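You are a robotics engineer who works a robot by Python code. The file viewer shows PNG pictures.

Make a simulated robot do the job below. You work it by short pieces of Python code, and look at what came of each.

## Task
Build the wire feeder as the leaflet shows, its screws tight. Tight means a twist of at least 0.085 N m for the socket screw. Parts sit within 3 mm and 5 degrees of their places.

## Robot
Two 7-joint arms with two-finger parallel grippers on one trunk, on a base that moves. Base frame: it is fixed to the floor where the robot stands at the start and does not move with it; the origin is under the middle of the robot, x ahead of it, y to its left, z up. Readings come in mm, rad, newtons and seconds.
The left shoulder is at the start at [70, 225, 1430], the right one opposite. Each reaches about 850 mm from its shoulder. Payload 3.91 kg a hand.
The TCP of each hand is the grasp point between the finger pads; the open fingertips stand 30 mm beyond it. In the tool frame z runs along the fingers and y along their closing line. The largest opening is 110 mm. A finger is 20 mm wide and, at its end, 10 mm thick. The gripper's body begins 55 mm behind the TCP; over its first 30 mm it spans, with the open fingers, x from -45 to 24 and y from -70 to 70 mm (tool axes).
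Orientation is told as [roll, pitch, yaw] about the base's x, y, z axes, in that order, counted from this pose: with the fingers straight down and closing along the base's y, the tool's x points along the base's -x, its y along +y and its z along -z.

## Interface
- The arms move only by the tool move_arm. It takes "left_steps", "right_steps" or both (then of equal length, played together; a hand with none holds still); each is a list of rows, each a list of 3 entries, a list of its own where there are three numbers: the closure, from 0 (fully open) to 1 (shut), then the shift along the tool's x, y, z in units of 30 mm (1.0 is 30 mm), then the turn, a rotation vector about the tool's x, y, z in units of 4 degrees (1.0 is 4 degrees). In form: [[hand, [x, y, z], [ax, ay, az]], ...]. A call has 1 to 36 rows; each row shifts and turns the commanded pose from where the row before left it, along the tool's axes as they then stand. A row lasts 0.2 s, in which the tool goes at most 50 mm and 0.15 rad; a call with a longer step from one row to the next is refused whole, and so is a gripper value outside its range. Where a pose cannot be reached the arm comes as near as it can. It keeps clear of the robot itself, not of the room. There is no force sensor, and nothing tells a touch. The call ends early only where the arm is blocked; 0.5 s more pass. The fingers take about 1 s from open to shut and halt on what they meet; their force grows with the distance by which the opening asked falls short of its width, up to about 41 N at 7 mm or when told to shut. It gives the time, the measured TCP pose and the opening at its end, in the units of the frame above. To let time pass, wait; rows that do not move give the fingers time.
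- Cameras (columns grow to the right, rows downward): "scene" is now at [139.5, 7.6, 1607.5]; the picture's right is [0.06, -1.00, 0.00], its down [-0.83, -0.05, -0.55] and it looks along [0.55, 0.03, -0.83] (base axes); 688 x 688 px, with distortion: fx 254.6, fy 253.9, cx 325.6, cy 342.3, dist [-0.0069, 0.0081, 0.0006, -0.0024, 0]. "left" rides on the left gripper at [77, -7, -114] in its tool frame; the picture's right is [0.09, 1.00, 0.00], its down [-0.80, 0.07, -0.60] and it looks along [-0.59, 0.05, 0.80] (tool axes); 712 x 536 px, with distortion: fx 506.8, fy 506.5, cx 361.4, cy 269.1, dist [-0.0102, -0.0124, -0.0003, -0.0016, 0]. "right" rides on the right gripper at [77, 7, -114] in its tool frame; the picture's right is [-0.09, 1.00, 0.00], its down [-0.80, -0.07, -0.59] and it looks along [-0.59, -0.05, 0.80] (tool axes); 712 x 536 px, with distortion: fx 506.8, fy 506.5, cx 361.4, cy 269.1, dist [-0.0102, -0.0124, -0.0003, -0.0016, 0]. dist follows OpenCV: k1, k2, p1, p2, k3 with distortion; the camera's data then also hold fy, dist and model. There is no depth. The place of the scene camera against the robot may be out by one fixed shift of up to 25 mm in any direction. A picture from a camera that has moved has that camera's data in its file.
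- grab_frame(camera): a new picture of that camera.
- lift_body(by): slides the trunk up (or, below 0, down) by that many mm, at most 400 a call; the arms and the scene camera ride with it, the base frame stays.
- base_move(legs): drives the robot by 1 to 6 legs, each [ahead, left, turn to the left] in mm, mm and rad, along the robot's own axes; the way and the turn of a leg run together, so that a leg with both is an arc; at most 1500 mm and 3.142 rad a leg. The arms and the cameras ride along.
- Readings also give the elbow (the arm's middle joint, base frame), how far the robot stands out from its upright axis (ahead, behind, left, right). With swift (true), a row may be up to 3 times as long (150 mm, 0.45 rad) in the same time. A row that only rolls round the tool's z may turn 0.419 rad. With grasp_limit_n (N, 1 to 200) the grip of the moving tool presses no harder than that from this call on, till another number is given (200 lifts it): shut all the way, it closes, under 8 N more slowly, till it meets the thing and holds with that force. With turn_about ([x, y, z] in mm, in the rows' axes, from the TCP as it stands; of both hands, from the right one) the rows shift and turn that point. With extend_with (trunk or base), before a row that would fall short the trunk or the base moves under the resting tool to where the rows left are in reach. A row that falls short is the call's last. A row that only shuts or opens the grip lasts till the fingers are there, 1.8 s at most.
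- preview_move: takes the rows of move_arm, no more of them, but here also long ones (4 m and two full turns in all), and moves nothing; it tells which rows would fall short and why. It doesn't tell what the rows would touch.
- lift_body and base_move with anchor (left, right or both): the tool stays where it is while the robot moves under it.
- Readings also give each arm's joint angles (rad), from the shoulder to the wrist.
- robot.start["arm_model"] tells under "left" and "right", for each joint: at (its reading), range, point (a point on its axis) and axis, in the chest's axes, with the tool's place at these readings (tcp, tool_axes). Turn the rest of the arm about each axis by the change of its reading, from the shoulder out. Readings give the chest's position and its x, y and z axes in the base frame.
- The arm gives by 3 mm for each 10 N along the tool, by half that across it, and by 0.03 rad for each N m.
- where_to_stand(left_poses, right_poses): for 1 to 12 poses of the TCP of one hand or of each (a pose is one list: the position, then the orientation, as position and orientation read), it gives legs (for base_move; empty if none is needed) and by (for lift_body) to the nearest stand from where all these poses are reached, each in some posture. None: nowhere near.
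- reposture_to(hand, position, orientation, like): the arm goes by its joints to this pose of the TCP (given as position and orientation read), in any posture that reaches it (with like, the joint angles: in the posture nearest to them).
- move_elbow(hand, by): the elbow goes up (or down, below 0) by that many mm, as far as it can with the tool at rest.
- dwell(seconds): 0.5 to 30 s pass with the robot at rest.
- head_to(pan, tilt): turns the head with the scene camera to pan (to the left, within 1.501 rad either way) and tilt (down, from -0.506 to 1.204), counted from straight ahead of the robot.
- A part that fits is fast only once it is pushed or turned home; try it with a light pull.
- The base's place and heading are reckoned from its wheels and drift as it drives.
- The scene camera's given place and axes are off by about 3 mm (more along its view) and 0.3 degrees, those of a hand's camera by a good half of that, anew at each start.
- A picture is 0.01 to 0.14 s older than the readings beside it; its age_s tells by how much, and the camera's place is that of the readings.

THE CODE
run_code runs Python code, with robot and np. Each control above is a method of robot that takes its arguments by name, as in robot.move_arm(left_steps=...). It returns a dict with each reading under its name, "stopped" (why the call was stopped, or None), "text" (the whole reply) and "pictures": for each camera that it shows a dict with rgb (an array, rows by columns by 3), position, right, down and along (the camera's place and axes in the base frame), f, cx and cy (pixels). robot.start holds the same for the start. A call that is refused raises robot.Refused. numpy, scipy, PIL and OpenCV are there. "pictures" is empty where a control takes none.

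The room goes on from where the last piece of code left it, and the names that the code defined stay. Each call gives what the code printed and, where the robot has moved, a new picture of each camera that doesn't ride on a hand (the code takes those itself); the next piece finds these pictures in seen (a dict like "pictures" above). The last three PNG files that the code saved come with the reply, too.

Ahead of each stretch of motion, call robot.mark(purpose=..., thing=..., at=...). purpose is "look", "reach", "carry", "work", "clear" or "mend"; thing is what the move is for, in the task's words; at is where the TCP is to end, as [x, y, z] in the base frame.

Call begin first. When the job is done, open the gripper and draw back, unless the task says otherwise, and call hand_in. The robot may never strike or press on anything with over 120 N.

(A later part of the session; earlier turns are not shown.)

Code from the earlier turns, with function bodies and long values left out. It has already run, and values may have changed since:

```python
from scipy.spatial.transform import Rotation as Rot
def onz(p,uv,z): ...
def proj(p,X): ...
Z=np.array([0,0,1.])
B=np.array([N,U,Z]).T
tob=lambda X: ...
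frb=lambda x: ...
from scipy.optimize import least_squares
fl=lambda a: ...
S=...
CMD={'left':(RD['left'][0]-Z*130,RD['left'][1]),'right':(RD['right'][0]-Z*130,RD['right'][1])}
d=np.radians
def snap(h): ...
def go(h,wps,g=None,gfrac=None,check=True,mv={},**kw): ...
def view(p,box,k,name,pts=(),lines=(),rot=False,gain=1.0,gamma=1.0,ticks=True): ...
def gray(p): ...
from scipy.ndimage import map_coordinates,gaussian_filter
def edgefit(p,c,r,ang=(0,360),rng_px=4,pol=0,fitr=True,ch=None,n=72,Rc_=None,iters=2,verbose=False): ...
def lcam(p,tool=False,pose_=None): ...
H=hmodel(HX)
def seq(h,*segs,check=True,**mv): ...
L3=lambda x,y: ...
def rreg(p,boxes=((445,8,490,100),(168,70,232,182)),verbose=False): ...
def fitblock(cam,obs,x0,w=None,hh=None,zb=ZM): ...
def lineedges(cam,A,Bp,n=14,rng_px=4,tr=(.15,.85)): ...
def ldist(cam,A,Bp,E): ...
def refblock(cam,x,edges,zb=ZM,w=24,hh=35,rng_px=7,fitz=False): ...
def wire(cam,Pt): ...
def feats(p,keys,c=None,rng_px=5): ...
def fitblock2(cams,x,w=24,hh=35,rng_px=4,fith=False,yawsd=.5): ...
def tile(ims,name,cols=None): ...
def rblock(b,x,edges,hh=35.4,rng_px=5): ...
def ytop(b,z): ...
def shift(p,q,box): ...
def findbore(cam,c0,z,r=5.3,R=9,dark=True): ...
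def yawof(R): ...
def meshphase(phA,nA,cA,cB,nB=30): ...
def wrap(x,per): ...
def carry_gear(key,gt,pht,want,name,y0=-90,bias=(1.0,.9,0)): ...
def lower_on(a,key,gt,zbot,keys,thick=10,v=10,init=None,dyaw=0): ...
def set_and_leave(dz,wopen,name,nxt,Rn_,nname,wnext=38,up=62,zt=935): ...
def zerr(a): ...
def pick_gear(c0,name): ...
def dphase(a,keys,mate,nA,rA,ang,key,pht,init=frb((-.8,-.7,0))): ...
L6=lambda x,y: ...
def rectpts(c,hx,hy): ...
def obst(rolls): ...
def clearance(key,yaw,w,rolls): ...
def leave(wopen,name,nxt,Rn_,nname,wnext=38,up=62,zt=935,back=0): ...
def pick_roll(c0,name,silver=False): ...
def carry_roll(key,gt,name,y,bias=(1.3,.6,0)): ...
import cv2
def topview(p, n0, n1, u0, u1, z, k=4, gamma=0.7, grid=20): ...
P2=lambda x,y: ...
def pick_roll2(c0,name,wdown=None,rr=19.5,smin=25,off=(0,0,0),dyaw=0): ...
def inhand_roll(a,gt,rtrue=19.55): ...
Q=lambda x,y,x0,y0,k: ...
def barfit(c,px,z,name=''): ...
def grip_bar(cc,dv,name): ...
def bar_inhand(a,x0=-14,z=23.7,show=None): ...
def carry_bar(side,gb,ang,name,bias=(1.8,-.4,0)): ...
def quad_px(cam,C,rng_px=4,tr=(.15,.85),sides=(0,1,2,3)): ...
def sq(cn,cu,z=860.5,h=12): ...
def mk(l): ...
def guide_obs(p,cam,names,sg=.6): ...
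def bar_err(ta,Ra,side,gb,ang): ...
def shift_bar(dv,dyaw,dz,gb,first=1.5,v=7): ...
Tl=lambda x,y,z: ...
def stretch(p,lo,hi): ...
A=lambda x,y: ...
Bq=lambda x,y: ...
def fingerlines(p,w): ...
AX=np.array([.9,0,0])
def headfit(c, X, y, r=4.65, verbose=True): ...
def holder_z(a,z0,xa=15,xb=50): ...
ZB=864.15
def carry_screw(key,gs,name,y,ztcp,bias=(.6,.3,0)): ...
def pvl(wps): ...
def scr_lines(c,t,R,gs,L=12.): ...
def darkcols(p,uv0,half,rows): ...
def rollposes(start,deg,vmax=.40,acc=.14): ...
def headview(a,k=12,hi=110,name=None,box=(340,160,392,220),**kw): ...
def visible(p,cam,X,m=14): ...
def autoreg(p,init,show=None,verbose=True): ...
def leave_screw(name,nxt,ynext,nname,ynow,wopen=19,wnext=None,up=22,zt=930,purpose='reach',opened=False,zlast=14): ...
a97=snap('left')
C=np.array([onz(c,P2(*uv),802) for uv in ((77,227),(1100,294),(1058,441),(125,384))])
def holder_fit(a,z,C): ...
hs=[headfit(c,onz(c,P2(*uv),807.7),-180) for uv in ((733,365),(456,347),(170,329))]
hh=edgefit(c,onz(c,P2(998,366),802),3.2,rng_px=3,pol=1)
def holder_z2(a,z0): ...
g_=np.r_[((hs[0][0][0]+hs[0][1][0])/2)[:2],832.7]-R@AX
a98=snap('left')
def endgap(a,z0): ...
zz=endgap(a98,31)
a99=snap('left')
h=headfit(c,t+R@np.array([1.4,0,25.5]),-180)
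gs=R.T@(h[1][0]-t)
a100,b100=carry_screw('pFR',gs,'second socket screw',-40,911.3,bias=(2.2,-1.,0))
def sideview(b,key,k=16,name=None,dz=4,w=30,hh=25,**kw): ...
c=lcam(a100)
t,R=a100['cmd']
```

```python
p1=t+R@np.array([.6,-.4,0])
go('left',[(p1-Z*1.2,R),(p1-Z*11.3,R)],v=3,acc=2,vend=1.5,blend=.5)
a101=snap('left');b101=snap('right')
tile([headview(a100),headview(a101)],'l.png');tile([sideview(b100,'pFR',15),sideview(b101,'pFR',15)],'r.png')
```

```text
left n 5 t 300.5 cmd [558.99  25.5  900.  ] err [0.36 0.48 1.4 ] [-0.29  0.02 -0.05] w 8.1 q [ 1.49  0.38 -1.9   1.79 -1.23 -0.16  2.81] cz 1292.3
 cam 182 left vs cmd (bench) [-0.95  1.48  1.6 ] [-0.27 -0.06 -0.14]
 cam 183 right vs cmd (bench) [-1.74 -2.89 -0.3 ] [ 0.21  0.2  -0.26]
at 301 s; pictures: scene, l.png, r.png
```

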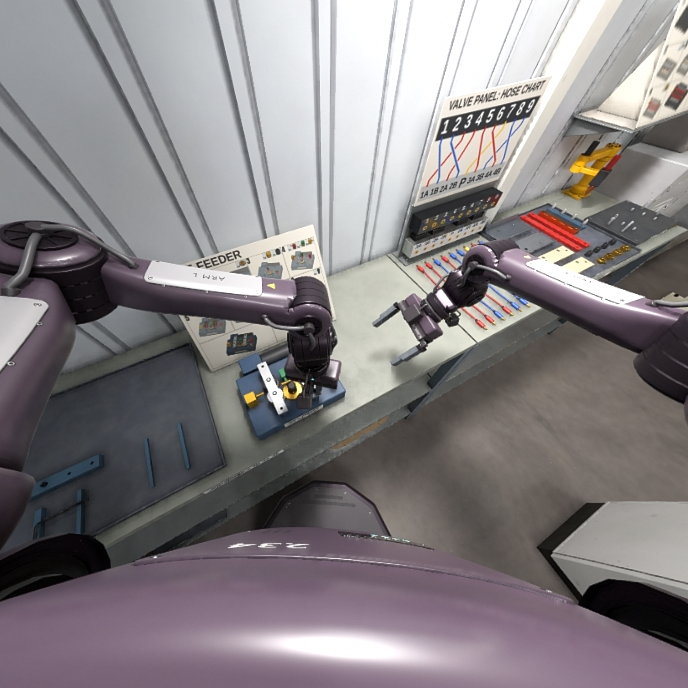

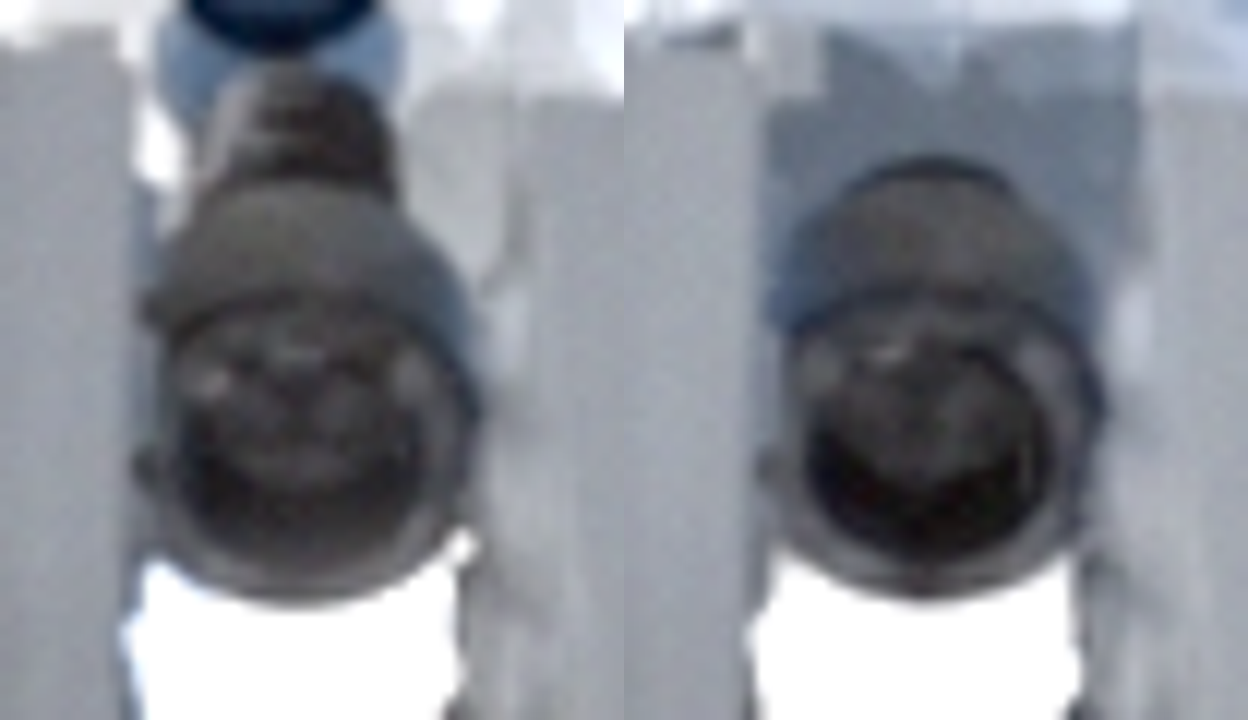

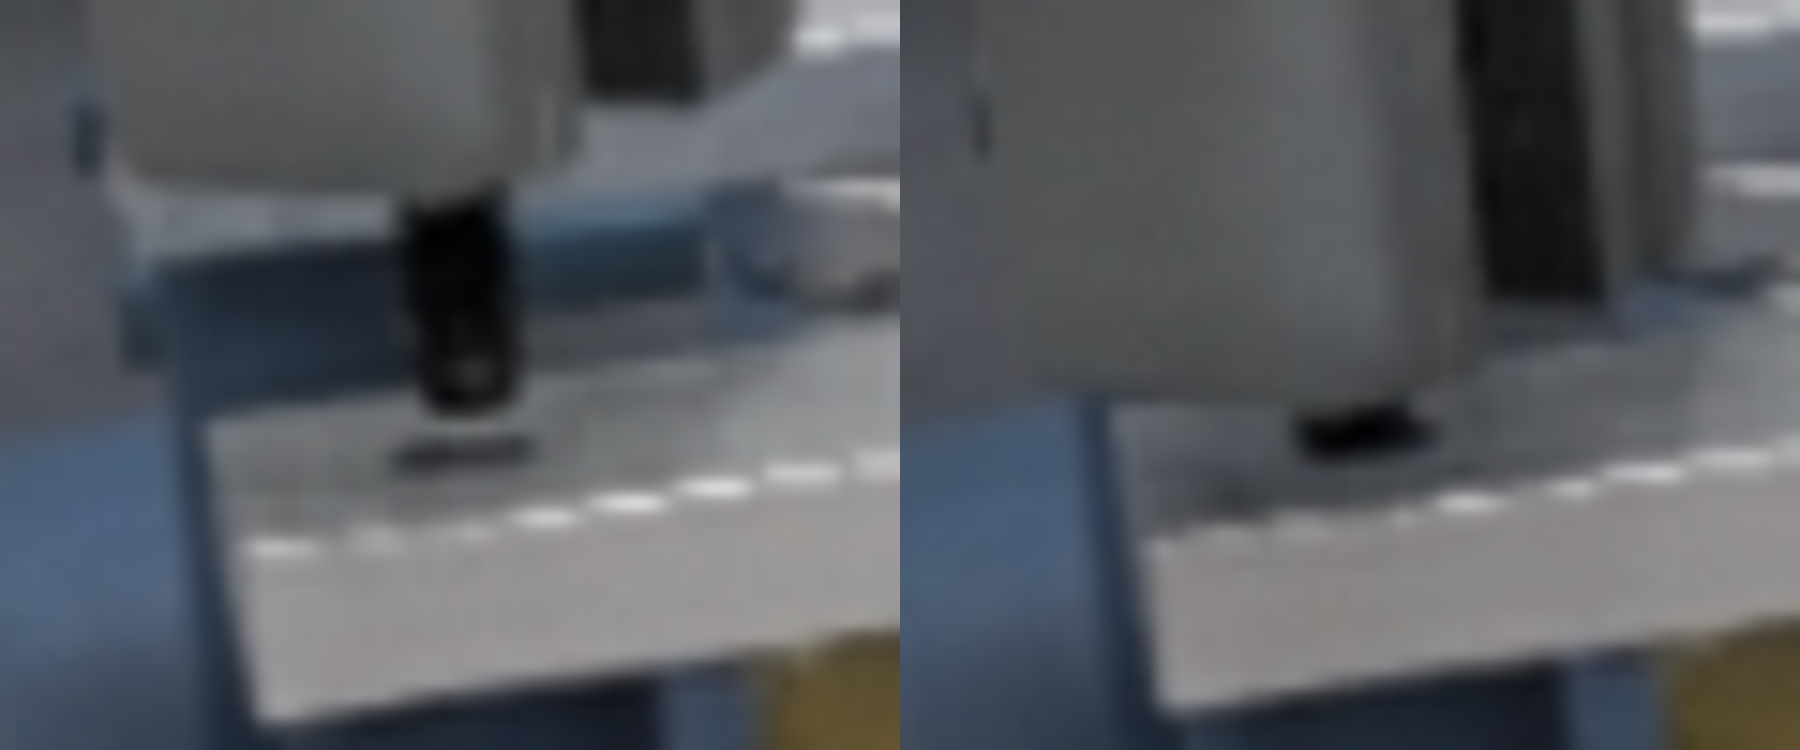

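```python
robot.mark(purpose='work',thing='second socket screw',at=fl(CMD['left'][0]-Z*4))
p1,R=CMD['left'];p1=p1-Z*.8
seq('left',('r',[(p1,R)]+rollposes((p1,R),300)))
a102=snap('left');b102=snap('right')
seq('left',('g',17))
a103=snap('left')
seq('left',('r',rollposes(CMD['left'],-300)))
a104=snap('left');b104=snap('right')
tile([headview(a,k=9,hi=160,box=(336,160,396,225)) for a in (a101,a102,a103,a104)],'l.png');tile([sideview(b,'pFR',10) for b in (b101,b102,b104)],'r.png');view(a104,(0,0,712,400),2,'l2.png')
```

```text
left n 16 t 304.3 cmd [558.99  25.5  899.2 ] err [0.09 2.19 0.2 ] [ 0.2   0.13 -0.23] w 8.1 q [ 1.78  0.2  -2.28  1.83 -0.88  0.05 -2.26] cz 1296.9
 cam 184 left vs cmd (bench) [-0.16  1.49  2.2 ] [ 0.29  0.14 -0.21]
 cam 185 right vs cmd (bench) [-1.33 -2.54 -0.4 ] [ 0.2   0.22 -0.24]
left n 1 t 305.1 cmd [558.99  25.5  899.2 ] err [ 0.67  0.49 -0.6 ] [ 0.12 -0.32 -0.23] w 17.0 q [ 1.78  0.2  -2.28  1.83 -0.88  0.04 -2.25] cz 1297.5
 cam 186 left vs cmd (bench) [-0.31  0.38 -0.7 ] [ 0.11 -0.32 -0.2 ]
left n 15 t 308.5 cmd [558.99  25.5  899.2 ] err [ 0.77  0.83 -1.  ] [0.11 0.13 0.06] w 17.0 q [ 1.41  0.4  -1.81  1.77 -1.3  -0.21  2.78] cz 1293.0
 cam 187 left vs cmd (bench) [1.21 0.11 0.5 ] [0.09 0.03 0.12]
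 cam 188 right vs cmd (bench) [-1.3  -2.95 -0.4 ] [ 0.21  0.22 -0.26]
at 308 s; pictures: scene, l.png, r.png, l2.png
```

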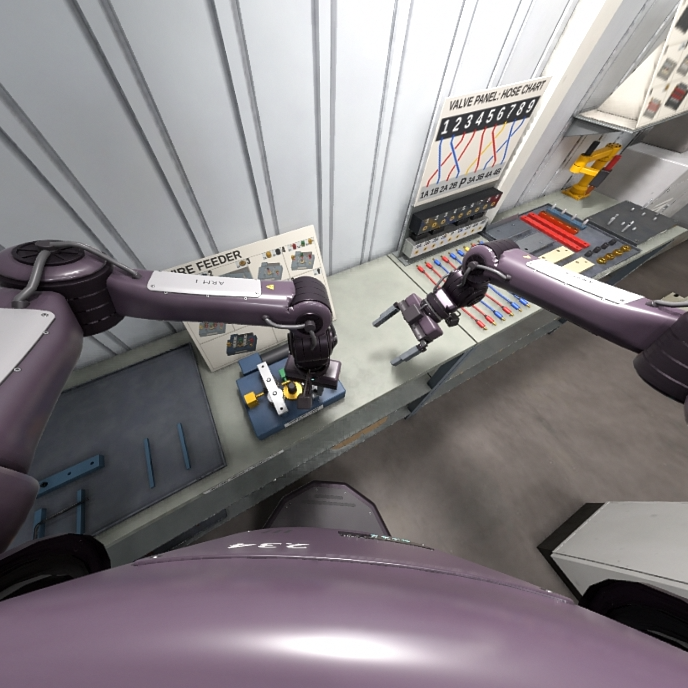

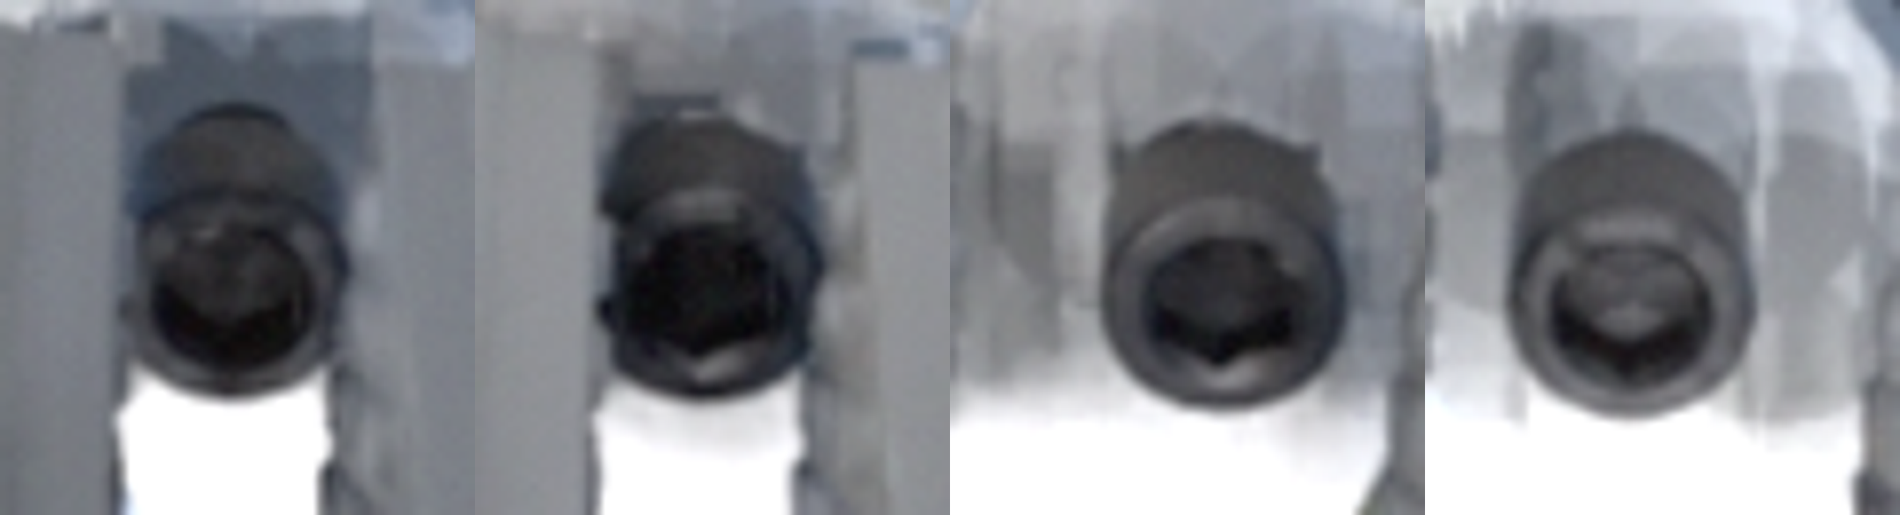

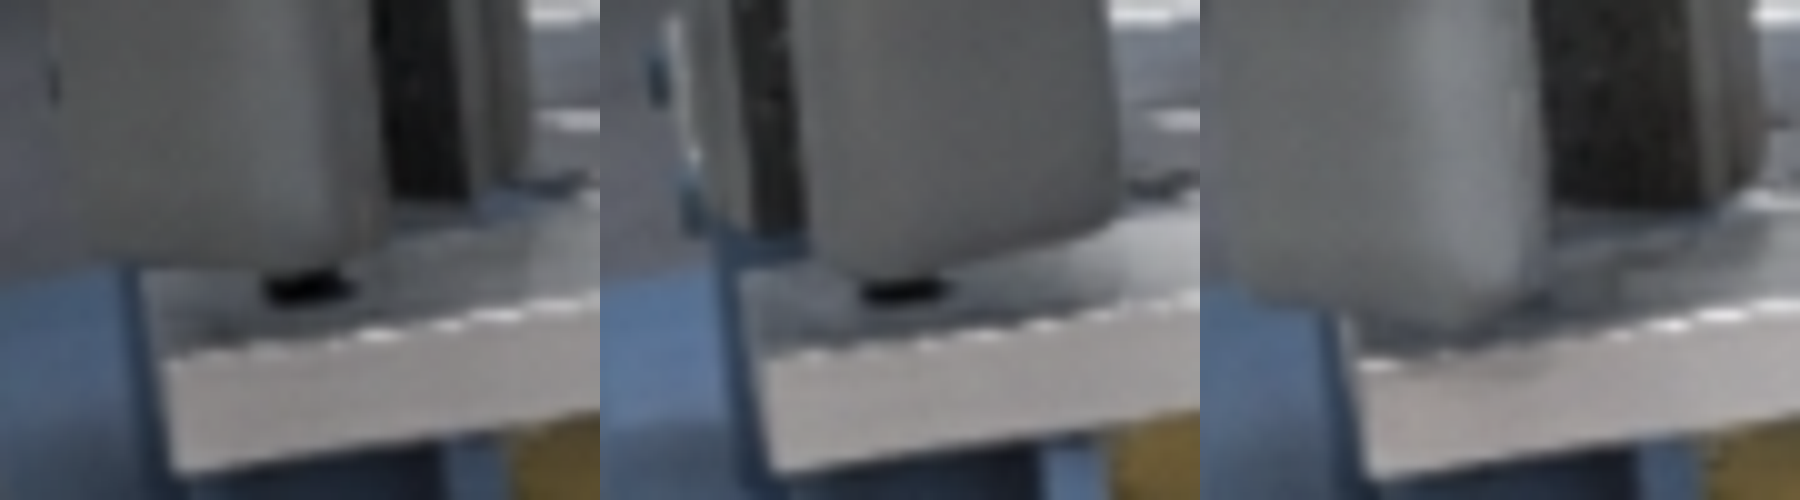

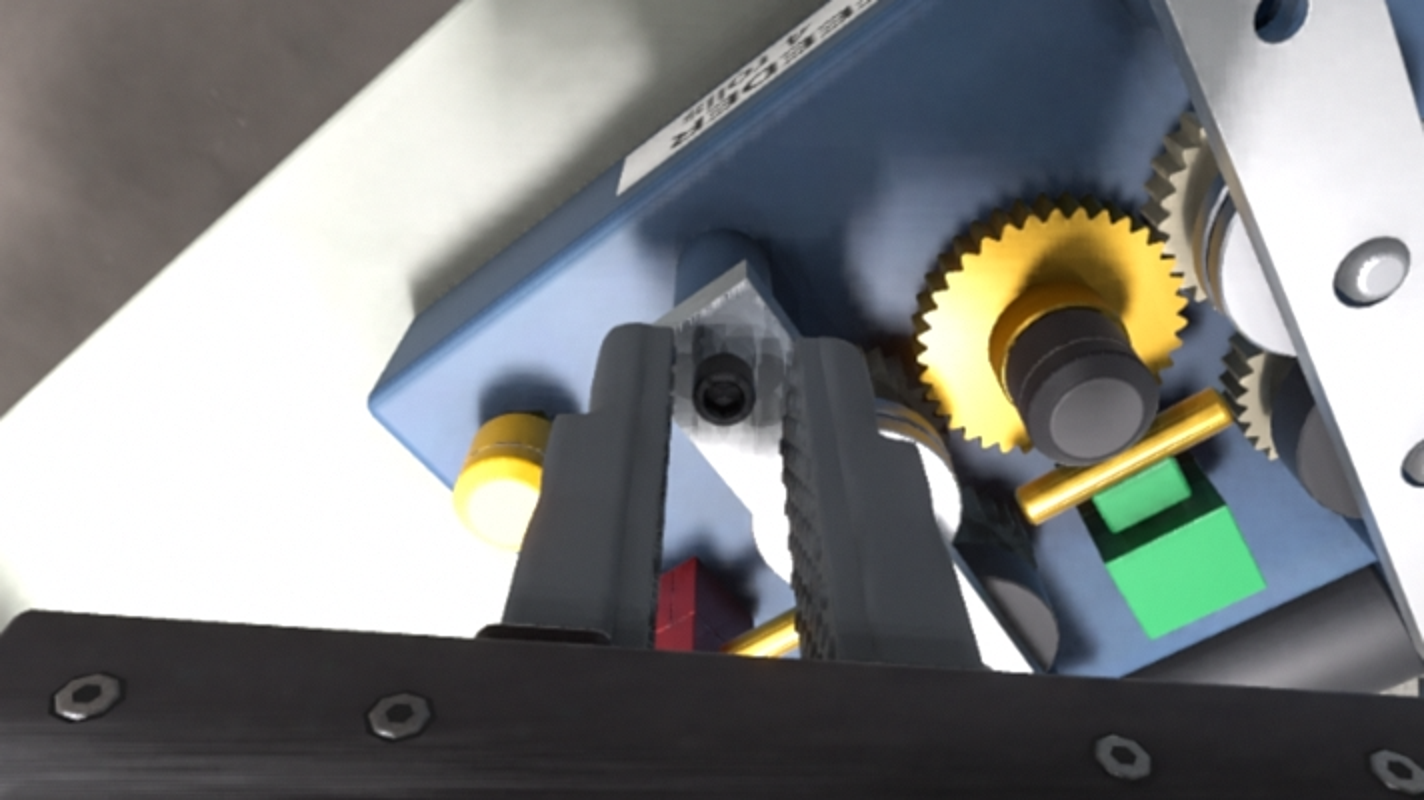

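```python
def track(p,q,uv,uv2=None,h=14):
    A=gaussian_filter(gray(p),.7).astype(np.float32);Bq_=gaussian_filter(gray(q),.7).astype(np.float32)
    uv2=uv if uv2 is None else uv2
    T=cv2.getRectSubPix(A,(2*h+1,2*h+1),tuple(map(float,uv)));m=12
    Sx=cv2.getRectSubPix(Bq_,(2*(h+m)+1,2*(h+m)+1),tuple(map(float,uv2)))
    r=cv2.matchTemplate(Sx,T,cv2.TM_CCOEFF_NORMED);j,i=np.unravel_index(r.argmax(),r.shape)
    W=np.array([[1,0,i],[0,1,j]],np.float32)
    cc,W=cv2.findTransformECC(T,Sx,W,cv2.MOTION_TRANSLATION,(3,50,1e-4),None,1)
    return np.array(uv2)+W[:,2]-m,cc
def relpose(p,q,marks,verbose=True):
    """marks: (px in p, height). gives q's camera in p's frame"""
    cp=p.get('cam') or lcam(p);t,R=p.get('act') or p['cmd'];ob=[]
    for uv,z in marks:
        try: u2,cc=track(p,q,np.array(uv,float))
        except cv2.error: continue
        if cc>.85: ob.append((onz(cp,uv,z),u2))
    cam=lambda x:lcam(q,pose_=(t+x[:3],Rot.from_rotvec(x[3:]).as_matrix()@R))
    f=least_squares(lambda x:np.r_[np.concatenate([proj(cam(x),X)[0]-u for X,u in ob])/.15,x[3:]/d(.5)],np.zeros(6),loss='soft_l1',x_scale=[1,1,1,.003,.003,.003])
    if verbose: print('  rel',tob(f.x[:3]),np.degrees(f.x[3:])@B,len(ob),'res',np.abs(f.fun[:-3]).mean()*.15)
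    return cam(f.x),f.x
def headcentre(p,guess=(365,199),verbose=False):
    c=lcam(p);t,R=p['cmd'];y=yawof(R);X=onz(c,guess,t[2]-25.5)
    o=edgefit(c,X,4.7,rng_px=4,iters=4,ang=(y-85,y+85),pol=1,fitr=False)
    o2=edgefit(c,o[0],4.7,rng_px=2,iters=2,ang=(y-85,y+85),pol=1,fitr=True)
    if verbose: print('   head',R.T@(o[0]-t),o[2],'r',o2[1])
    return proj(c,o[0])[0],R.T@(o[0]-t)
MK_FR=[(P2(1098,414),863.7),(P2(1152,638),860.5),(P2(1265,587),860.5),(P2(1225,507),860.5),(P2(372,405),824.5),(P2(500,513),851.7),(P2(1378,278),867),(P2(1028,503),850),(P2(690,120),815),(P2(1215,410),850)]
autoreg(a104,(-1,1,-1))
cq,x=relpose(a104,a101,MK_FR)
u1,_=headcentre(a101,(366,197),True);u2,_=headcentre(a104,(362,199),True);headcentre(a102,(366,197),True);headcentre(a103,(370,199),True)
X1=onz(cq,u1,874);X2=onz(a104['cam'],u2,874);print(tob(X1),tob(X2),a104['cmd'][1].T@(X2-X1))
```

```text
reg 187 offset [-1.36  1.51  0.75] rot [ 0.   -0.12  0.13] res [-0.73 -0.34 -1.37 -2.08  0.53  0.54  0.56 -0.1  -0.24  0.16  1.28  0.92]
  used ['FL', 'bcap'] ['green']
  rel [-0.32 -0.53  2.  ] [-0.46  0.05 -0.27] 9 res 0.08474837388482748
   head [ 2.42  0.   25.5 ] 0.0417543613527398 r 4.518448740258588
   head [ 1.48 -0.96 25.5 ] 0.020051092468510667 r 4.823907476372354
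   head [ 2.34 -0.01 25.5 ] 0.09905548966922284 r 4.327489257841481
   head [ 2.01  1.65 25.5 ] 0.0446110848836776 r 4.8434281558072785
[556.59  27.08 874.  ] [556.13  27.08 874.  ] [ 0.35 -0.29  0.  ]
at 308 s; pictures: none, as the robot has not moved
```

```python
def stroke(deg,shift_=(0,0,0),first=True):
    p1,R=CMD['left'];pre=[]
    if np.linalg.norm(shift_)>0: p1=p1+frb(shift_);pre=[('r',[(p1,R)])]
    seq('left',*pre,('g',0),('r',rollposes((p1,R),deg)))
    return snap('left')
def rewind(deg,w=16.5):
    seq('left',('g',w),('r',rollposes(CMD['left'],-deg)))
    return snap('left')
SQ=[a104]
SQ.append(stroke(330,(-1.3,.4,0)));SQ.append(rewind(330))
def sink(p,q,marks):
    cq,x=relpose(p,q,marks);u1,h1=headcentre(p);u2,h2=headcentre(q)
    dv=p['cmd'][1].T@(onz(cq,u2,873)-onz(p['cam'],u1,873));print('  head in tool',h2,'apparent move',dv[:2],'sunk',dv[0]/.545,'hand dz',x[2]);return dv[0]/.545
sink(a104,SQ[-1],MK_FR)
tile([headview(a,k=9,hi=160,box=(336,160,396,225)) for a in SQ],'l.png')
```

```text
left n 19 t 313.5 cmd [557.69  25.9  899.2 ] err [ 0.67  0.8  -0.2 ] [0.04 0.23 0.32] w 8.1 q [ 1.84  0.17 -2.33  1.85 -0.81  0.08 -2.73] cz 1291.0
 cam 189 left vs cmd (bench) [ 0.49 -0.05 -0.1 ] [0.12 0.07 0.4 ]
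left n 18 t 318.8 cmd [557.69  25.9  899.2 ] err [0.71 0.39 0.2 ] [0.1  0.21 0.12] w 16.2 q [ 1.38  0.4  -1.78  1.77 -1.32 -0.23  2.77] cz 1295.1
 cam 190 left vs cmd (bench) [0.29 0.32 1.2 ] [0.04 0.08 0.04]
  rel [-1.02  0.39  1.08] [-0.31  0.04 -0.12] 10 res 0.11161427876873802
  head in tool [ 1.77 -0.34 25.5 ] apparent move [0.65 0.21] sunk 1.1997466347760757 hand dz 1.0843409860530757
at 319 s; pictures: scene, l.png
```

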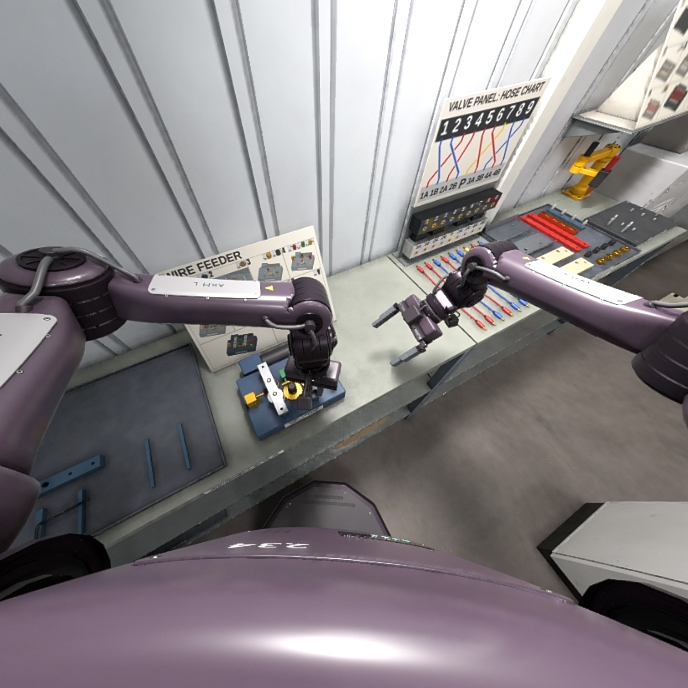

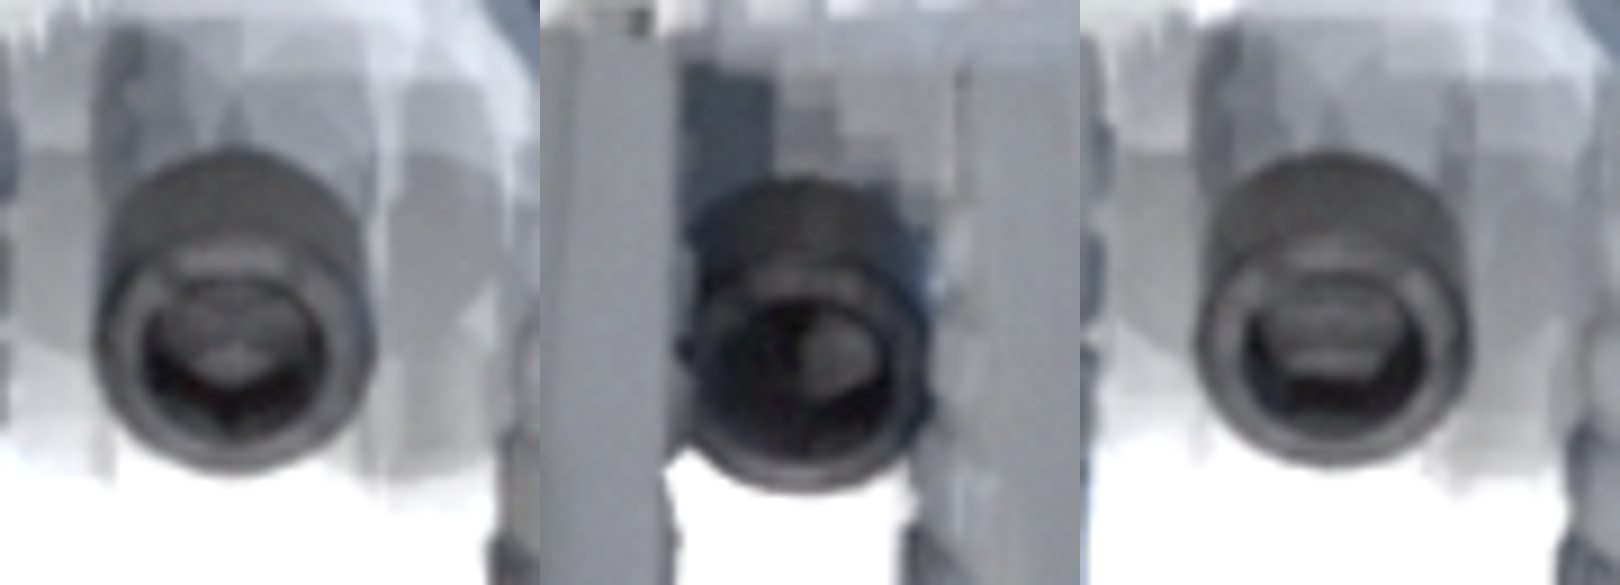

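```python
SQ.append(stroke(330,(0,0,-1.3)));SQ.append(rewind(330))
sink(a104,SQ[-1],MK_FR)
tile([headview(a,k=9,hi=160,box=(336,160,396,225)) for a in SQ[-3:]],'l.png')
```

```text
left n 19 t 323.2 cmd [557.69  25.9  897.9 ] err [ 0.79  2.64 -1.1 ] [ 0.05 -0.36 -0.14] w 8.8 q [ 1.86  0.13 -2.37  1.86 -0.77  0.08 -2.71] cz 1294.8
 cam 191 left vs cmd (bench) [-0.27 -0.31 -0.  ] [ 0.06 -0.45 -0.06]
left n 18 t 328.4 cmd [557.69  25.9  897.9 ] err [ 1.11  2.33 -1.4 ] [ 0.04  0.04 -0.22] w 16.9 q [ 1.39  0.39 -1.81  1.76 -1.29 -0.22  2.77] cz 1298.5
 cam 192 left vs cmd (bench) [ 0.99 -0.18  0.9 ] [ 0.05  0.03 -0.09]
  rel [-1.36 -0.09 -1.14] [-0.3  -0.28 -0.3 ] 10 res 0.5564180803686554
  head in tool [ 1.24  0.08 25.5 ] apparent move [1.18 0.02] sunk 2.1713676428484336 hand dz -1.140351814574678
at 328 s; pictures: scene, l.png
```

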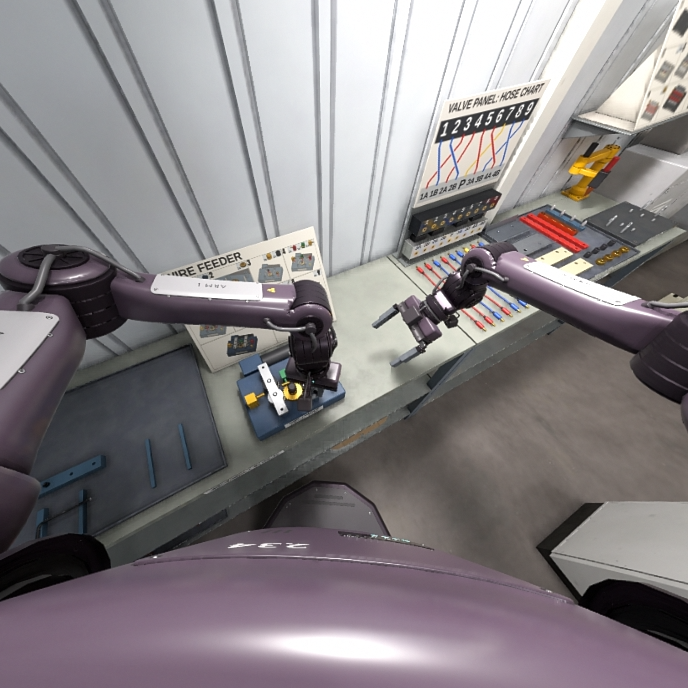

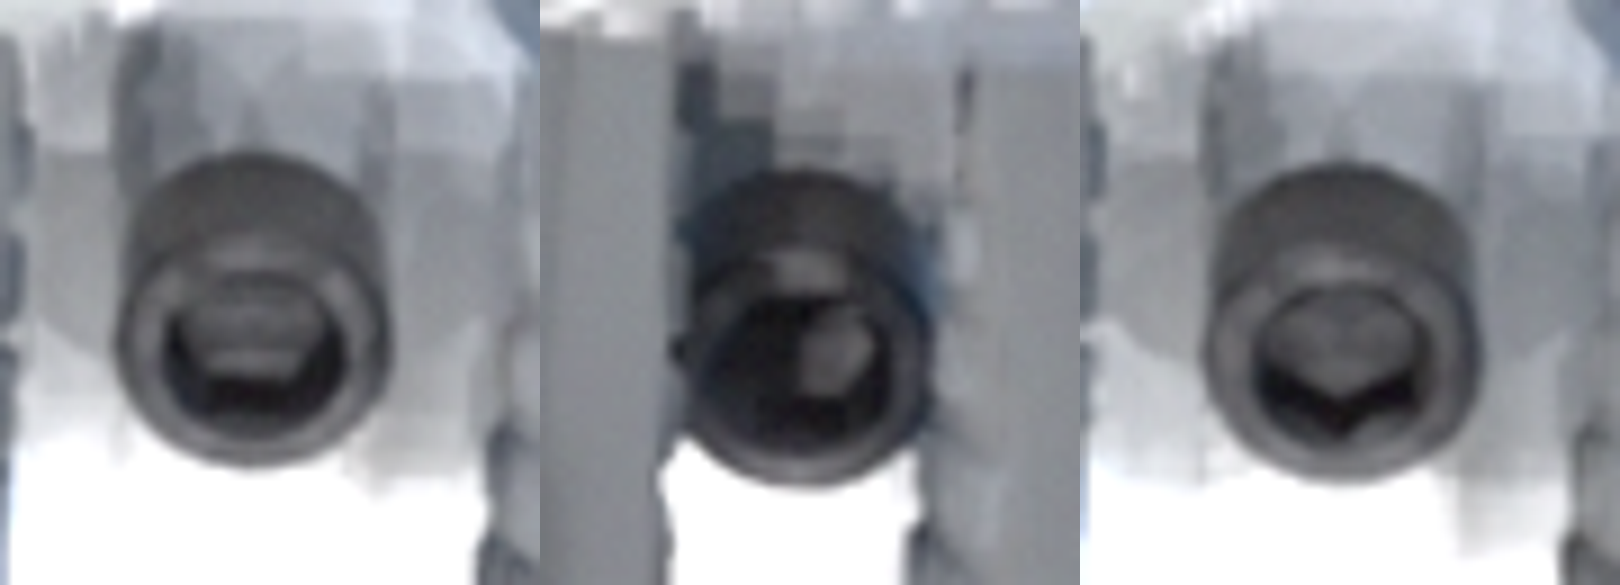

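```python
SQ.append(stroke(330,(0,0,-.5)));SQ.append(rewind(330))
sink(a104,SQ[-1],MK_FR)
tile([headview(a,k=9,hi=160,box=(336,160,396,225)) for a in SQ[-3:]],'l.png')
view(SQ[1],(0,0,712,400),2,'l2.png')
```

```text
left n 19 t 333.1 cmd [557.69  25.9  897.4 ] err [ 0.16  1.05 -0.8 ] [ 0.07 -0.25 -0.2 ] w 8.2 q [ 1.85  0.15 -2.35  1.85 -0.79  0.07 -2.72] cz 1292.3
 cam 193 left vs cmd (bench) [-1.19  0.22 -1.1 ] [-0.01 -0.3  -0.05]
left n 18 t 337.6 cmd [557.69  25.9  897.4 ] err [ 1.3   1.12 -0.5 ] [ 0.25 -0.06  0.41] w 16.4 q [ 1.38  0.39 -1.8   1.76 -1.31 -0.23  2.78] cz 1297.3
 cam 194 left vs cmd (bench) [0.61 0.33 1.8 ] [ 0.24 -0.16  0.38]
  rel [-2.22  0.77 -1.71] [-0.16 -0.55  0.04] 10 res 0.44638305405640755
  head in tool [ 0.4 -0.2 25.5] apparent move [ 1.82 -0.06] sunk 3.3304327049727123 hand dz -1.707974849457158
at 338 s; pictures: scene, l.png, l2.png
```

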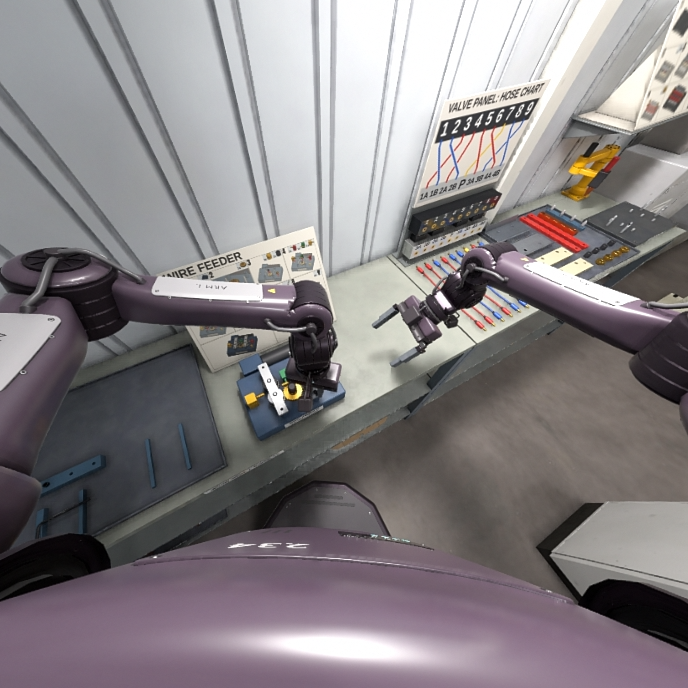

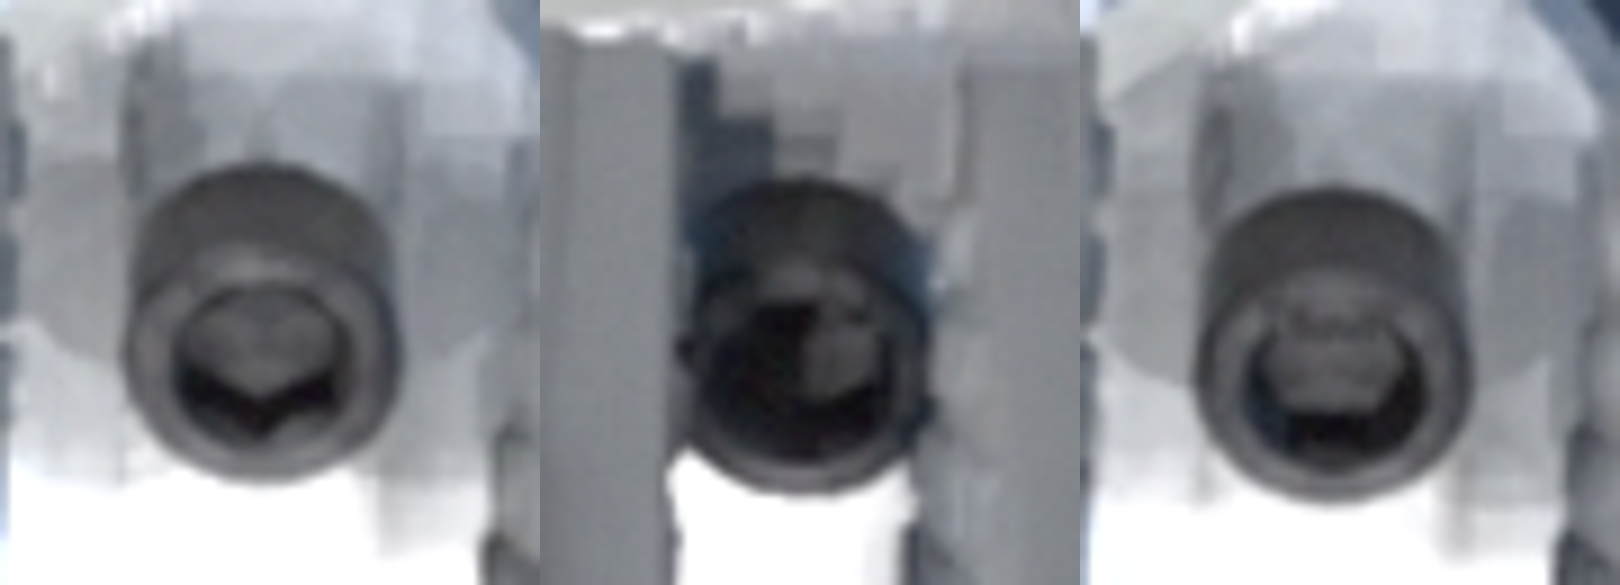

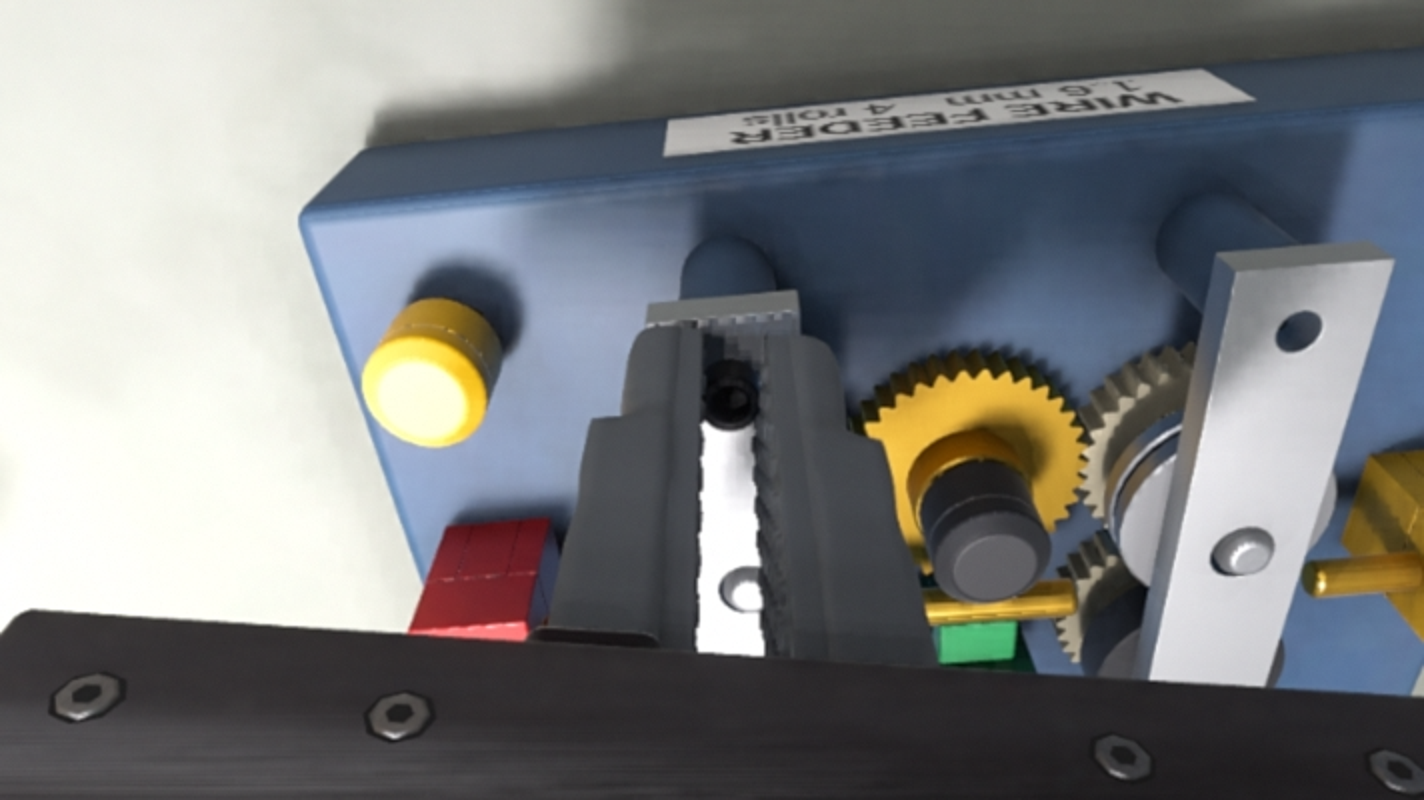

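```python
MK_FRe=[(P2(304,216),824.5),(P2(425,392),851.7),(P2(668,153),820),(P2(1250,98),820),(P2(1135,95),815),(P2(790,130),818),(P2(1300,332),864.15),(P2(1233,267),864.15),(P2(1390,260),864.15),(P2(1245,553),867),(P2(990,563),863.7),(P2(445,527),824.5),(P2(1010,655),860.5),(P2(1315,578),850),(P2(960,365),834)]
for i in (3,5): relpose(SQ[1],SQ[i],MK_FRe)
print([np.round(SQ[i]['q'],3) for i in (1,3,5)])
MK_FR=[m for m in MK_FR if m[1]!=851.7]
for i in (2,4,6): sink(a104,SQ[i],MK_FR)
```

```text
rel [-0.23  0.17 -0.6 ] [-0.17 -0.61  0.52] 15 res 0.10572778639521989
  rel [-0.04  0.07 -2.15] [-0.21 -0.37 -0.25] 15 res 0.10382071625070827
[array([ 1.84,  0.17, -2.33,  1.85, -0.81,  0.08, -2.73]), array([ 1.86,  0.13, -2.37,  1.86, -0.77,  0.08, -2.71]), array([ 1.85,  0.15, -2.35,  1.85, -0.79,  0.07, -2.72])]
  rel [-1.12  0.37  1.07] [-0.29 -0.01 -0.12] 9 res 0.07777210399438338
  head in tool [ 1.77 -0.34 25.5 ] apparent move [0.71 0.15] sunk 1.3052289988117152 hand dz 1.0716042152979803
  rel [-1.67 -0.06 -1.21] [-0.34 -0.49 -0.31] 9 res 0.39101920030297144
  head in tool [ 1.24  0.08 25.5 ] apparent move [ 1.4  -0.11] sunk 2.5654865160181357 hand dz -1.2072772066837143
  rel [-2.68  0.79 -1.82] [-0.21 -0.87  0.02] 9 res 0.3807847941544067
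  head in tool [ 0.4 -0.2 25.5] apparent move [ 2.13 -0.27] sunk 3.9040437977392735 hand dz -1.819005211492428
at 338 s; pictures: none, as the robot has not moved
```

```python
a105=stroke(230,(.4,-.3,0));b105=snap('right')
tile([headview(a,k=12,hi=130,box=(336,160,396,225)) for a in (SQ[-1],a105)],'l.png');sideview(b105,'pFR',18,name='r.png',gamma=.7)
```

```text
left n 14 t 341.3 cmd [558.09  25.6  897.4 ] err [-0.9   1.76 -0.3 ] [ 0.23  0.29 -0.05] w 8.6 q [ 1.78  0.2  -2.28  1.83 -0.88  0.04 -1.03] cz 1295.0
 cam 195 left vs cmd (bench) [ 0.52  1.24 -1.1 ] [ 0.26  0.26 -0.07]
 cam 196 right vs cmd (bench) [-1.46 -2.79 -0.2 ] [ 0.2   0.21 -0.24]
at 341 s; pictures: scene, l.png, r.png
```

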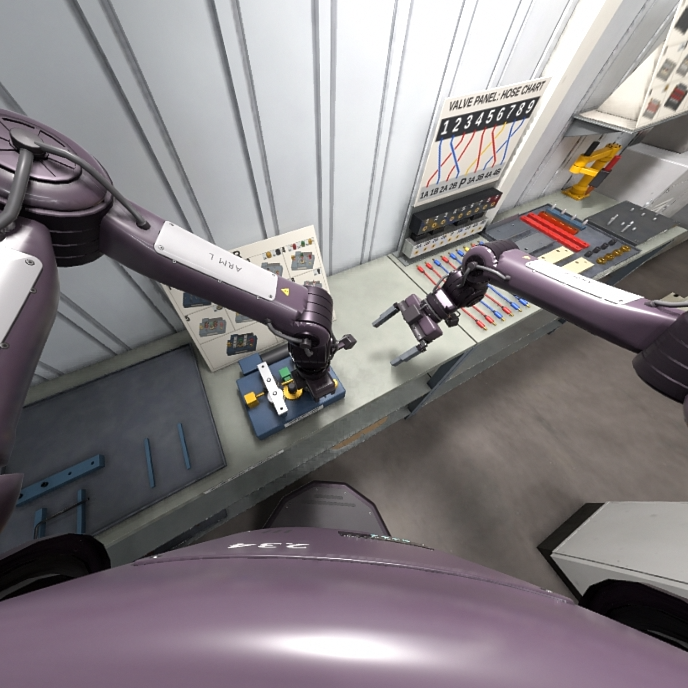

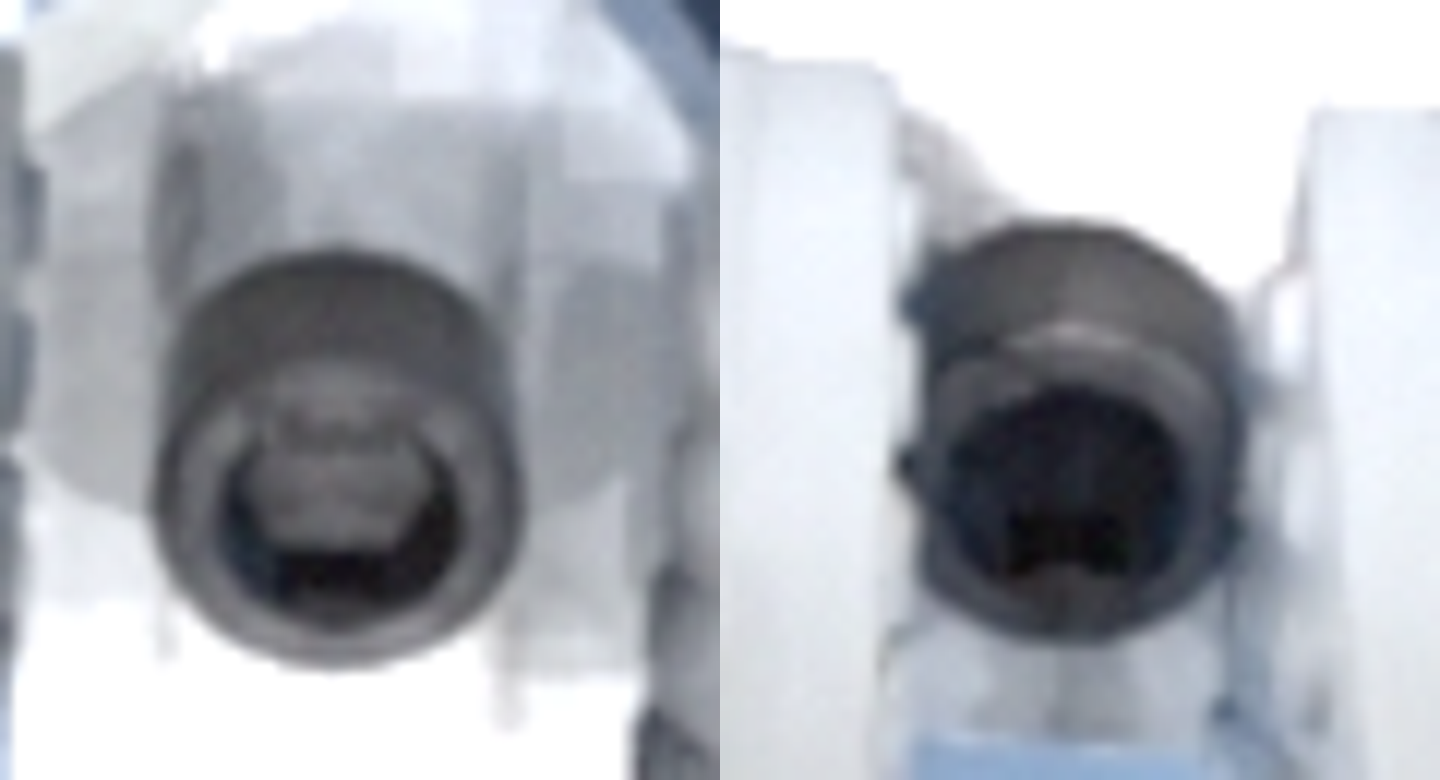

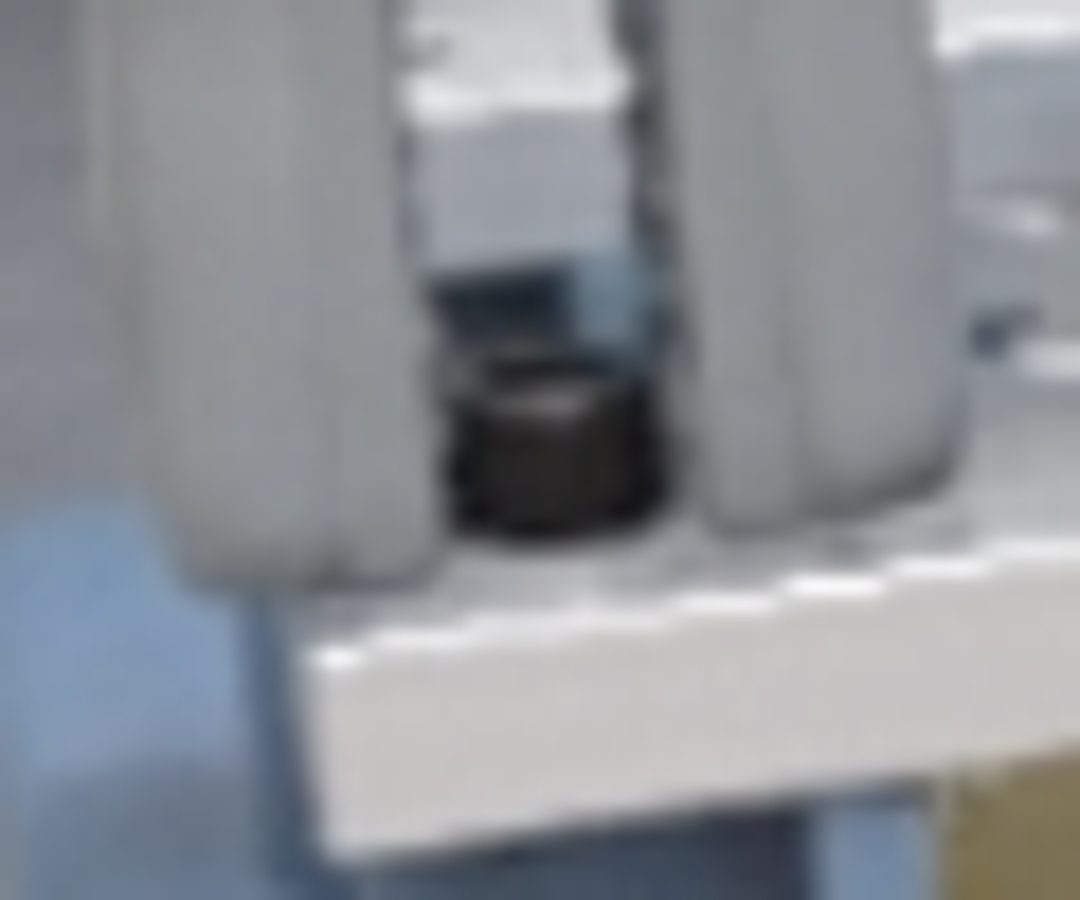

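```python
seq('left',('r',rollposes(CMD['left'],100)))
a106=snap('left')
a107=rewind(280);b107=snap('right')
tile([headview(a,k=9,hi=130,box=(336,160,396,225)) for a in (a105,a106,a107)],'l.png');tile([sideview(b,'pFR',15,gamma=.7) for b in (b100,b107)],'r.png')
```

```text
left n 7 t 343.0 cmd [558.09  25.6  897.4 ] err [ 2.04  1.81 -0.8 ] [ 0.13  0.09 -0.08] w 8.6 q [ 1.82  0.17 -2.33  1.84 -0.83  0.06 -2.75] cz 1295.1
 cam 197 left vs cmd (bench) [0.78 1.33 0.3 ] [ 0.21 -0.04 -0.08]
left n 16 t 347.0 cmd [558.09  25.6  897.4 ] err [ 0.5   0.13 -0.8 ] [ 0.23 -0.06  0.05] w 16.8 q [ 1.42  0.39 -1.83  1.77 -1.29 -0.21  1.92] cz 1292.5
 cam 198 left vs cmd (bench) [-1.24  1.59  0.6 ] [-0.12 -0.1   0.03]
 cam 199 right vs cmd (bench) [-1.17 -2.7  -0.6 ] [ 0.21  0.24 -0.24]
at 347 s; pictures: scene, l.png, r.png
```

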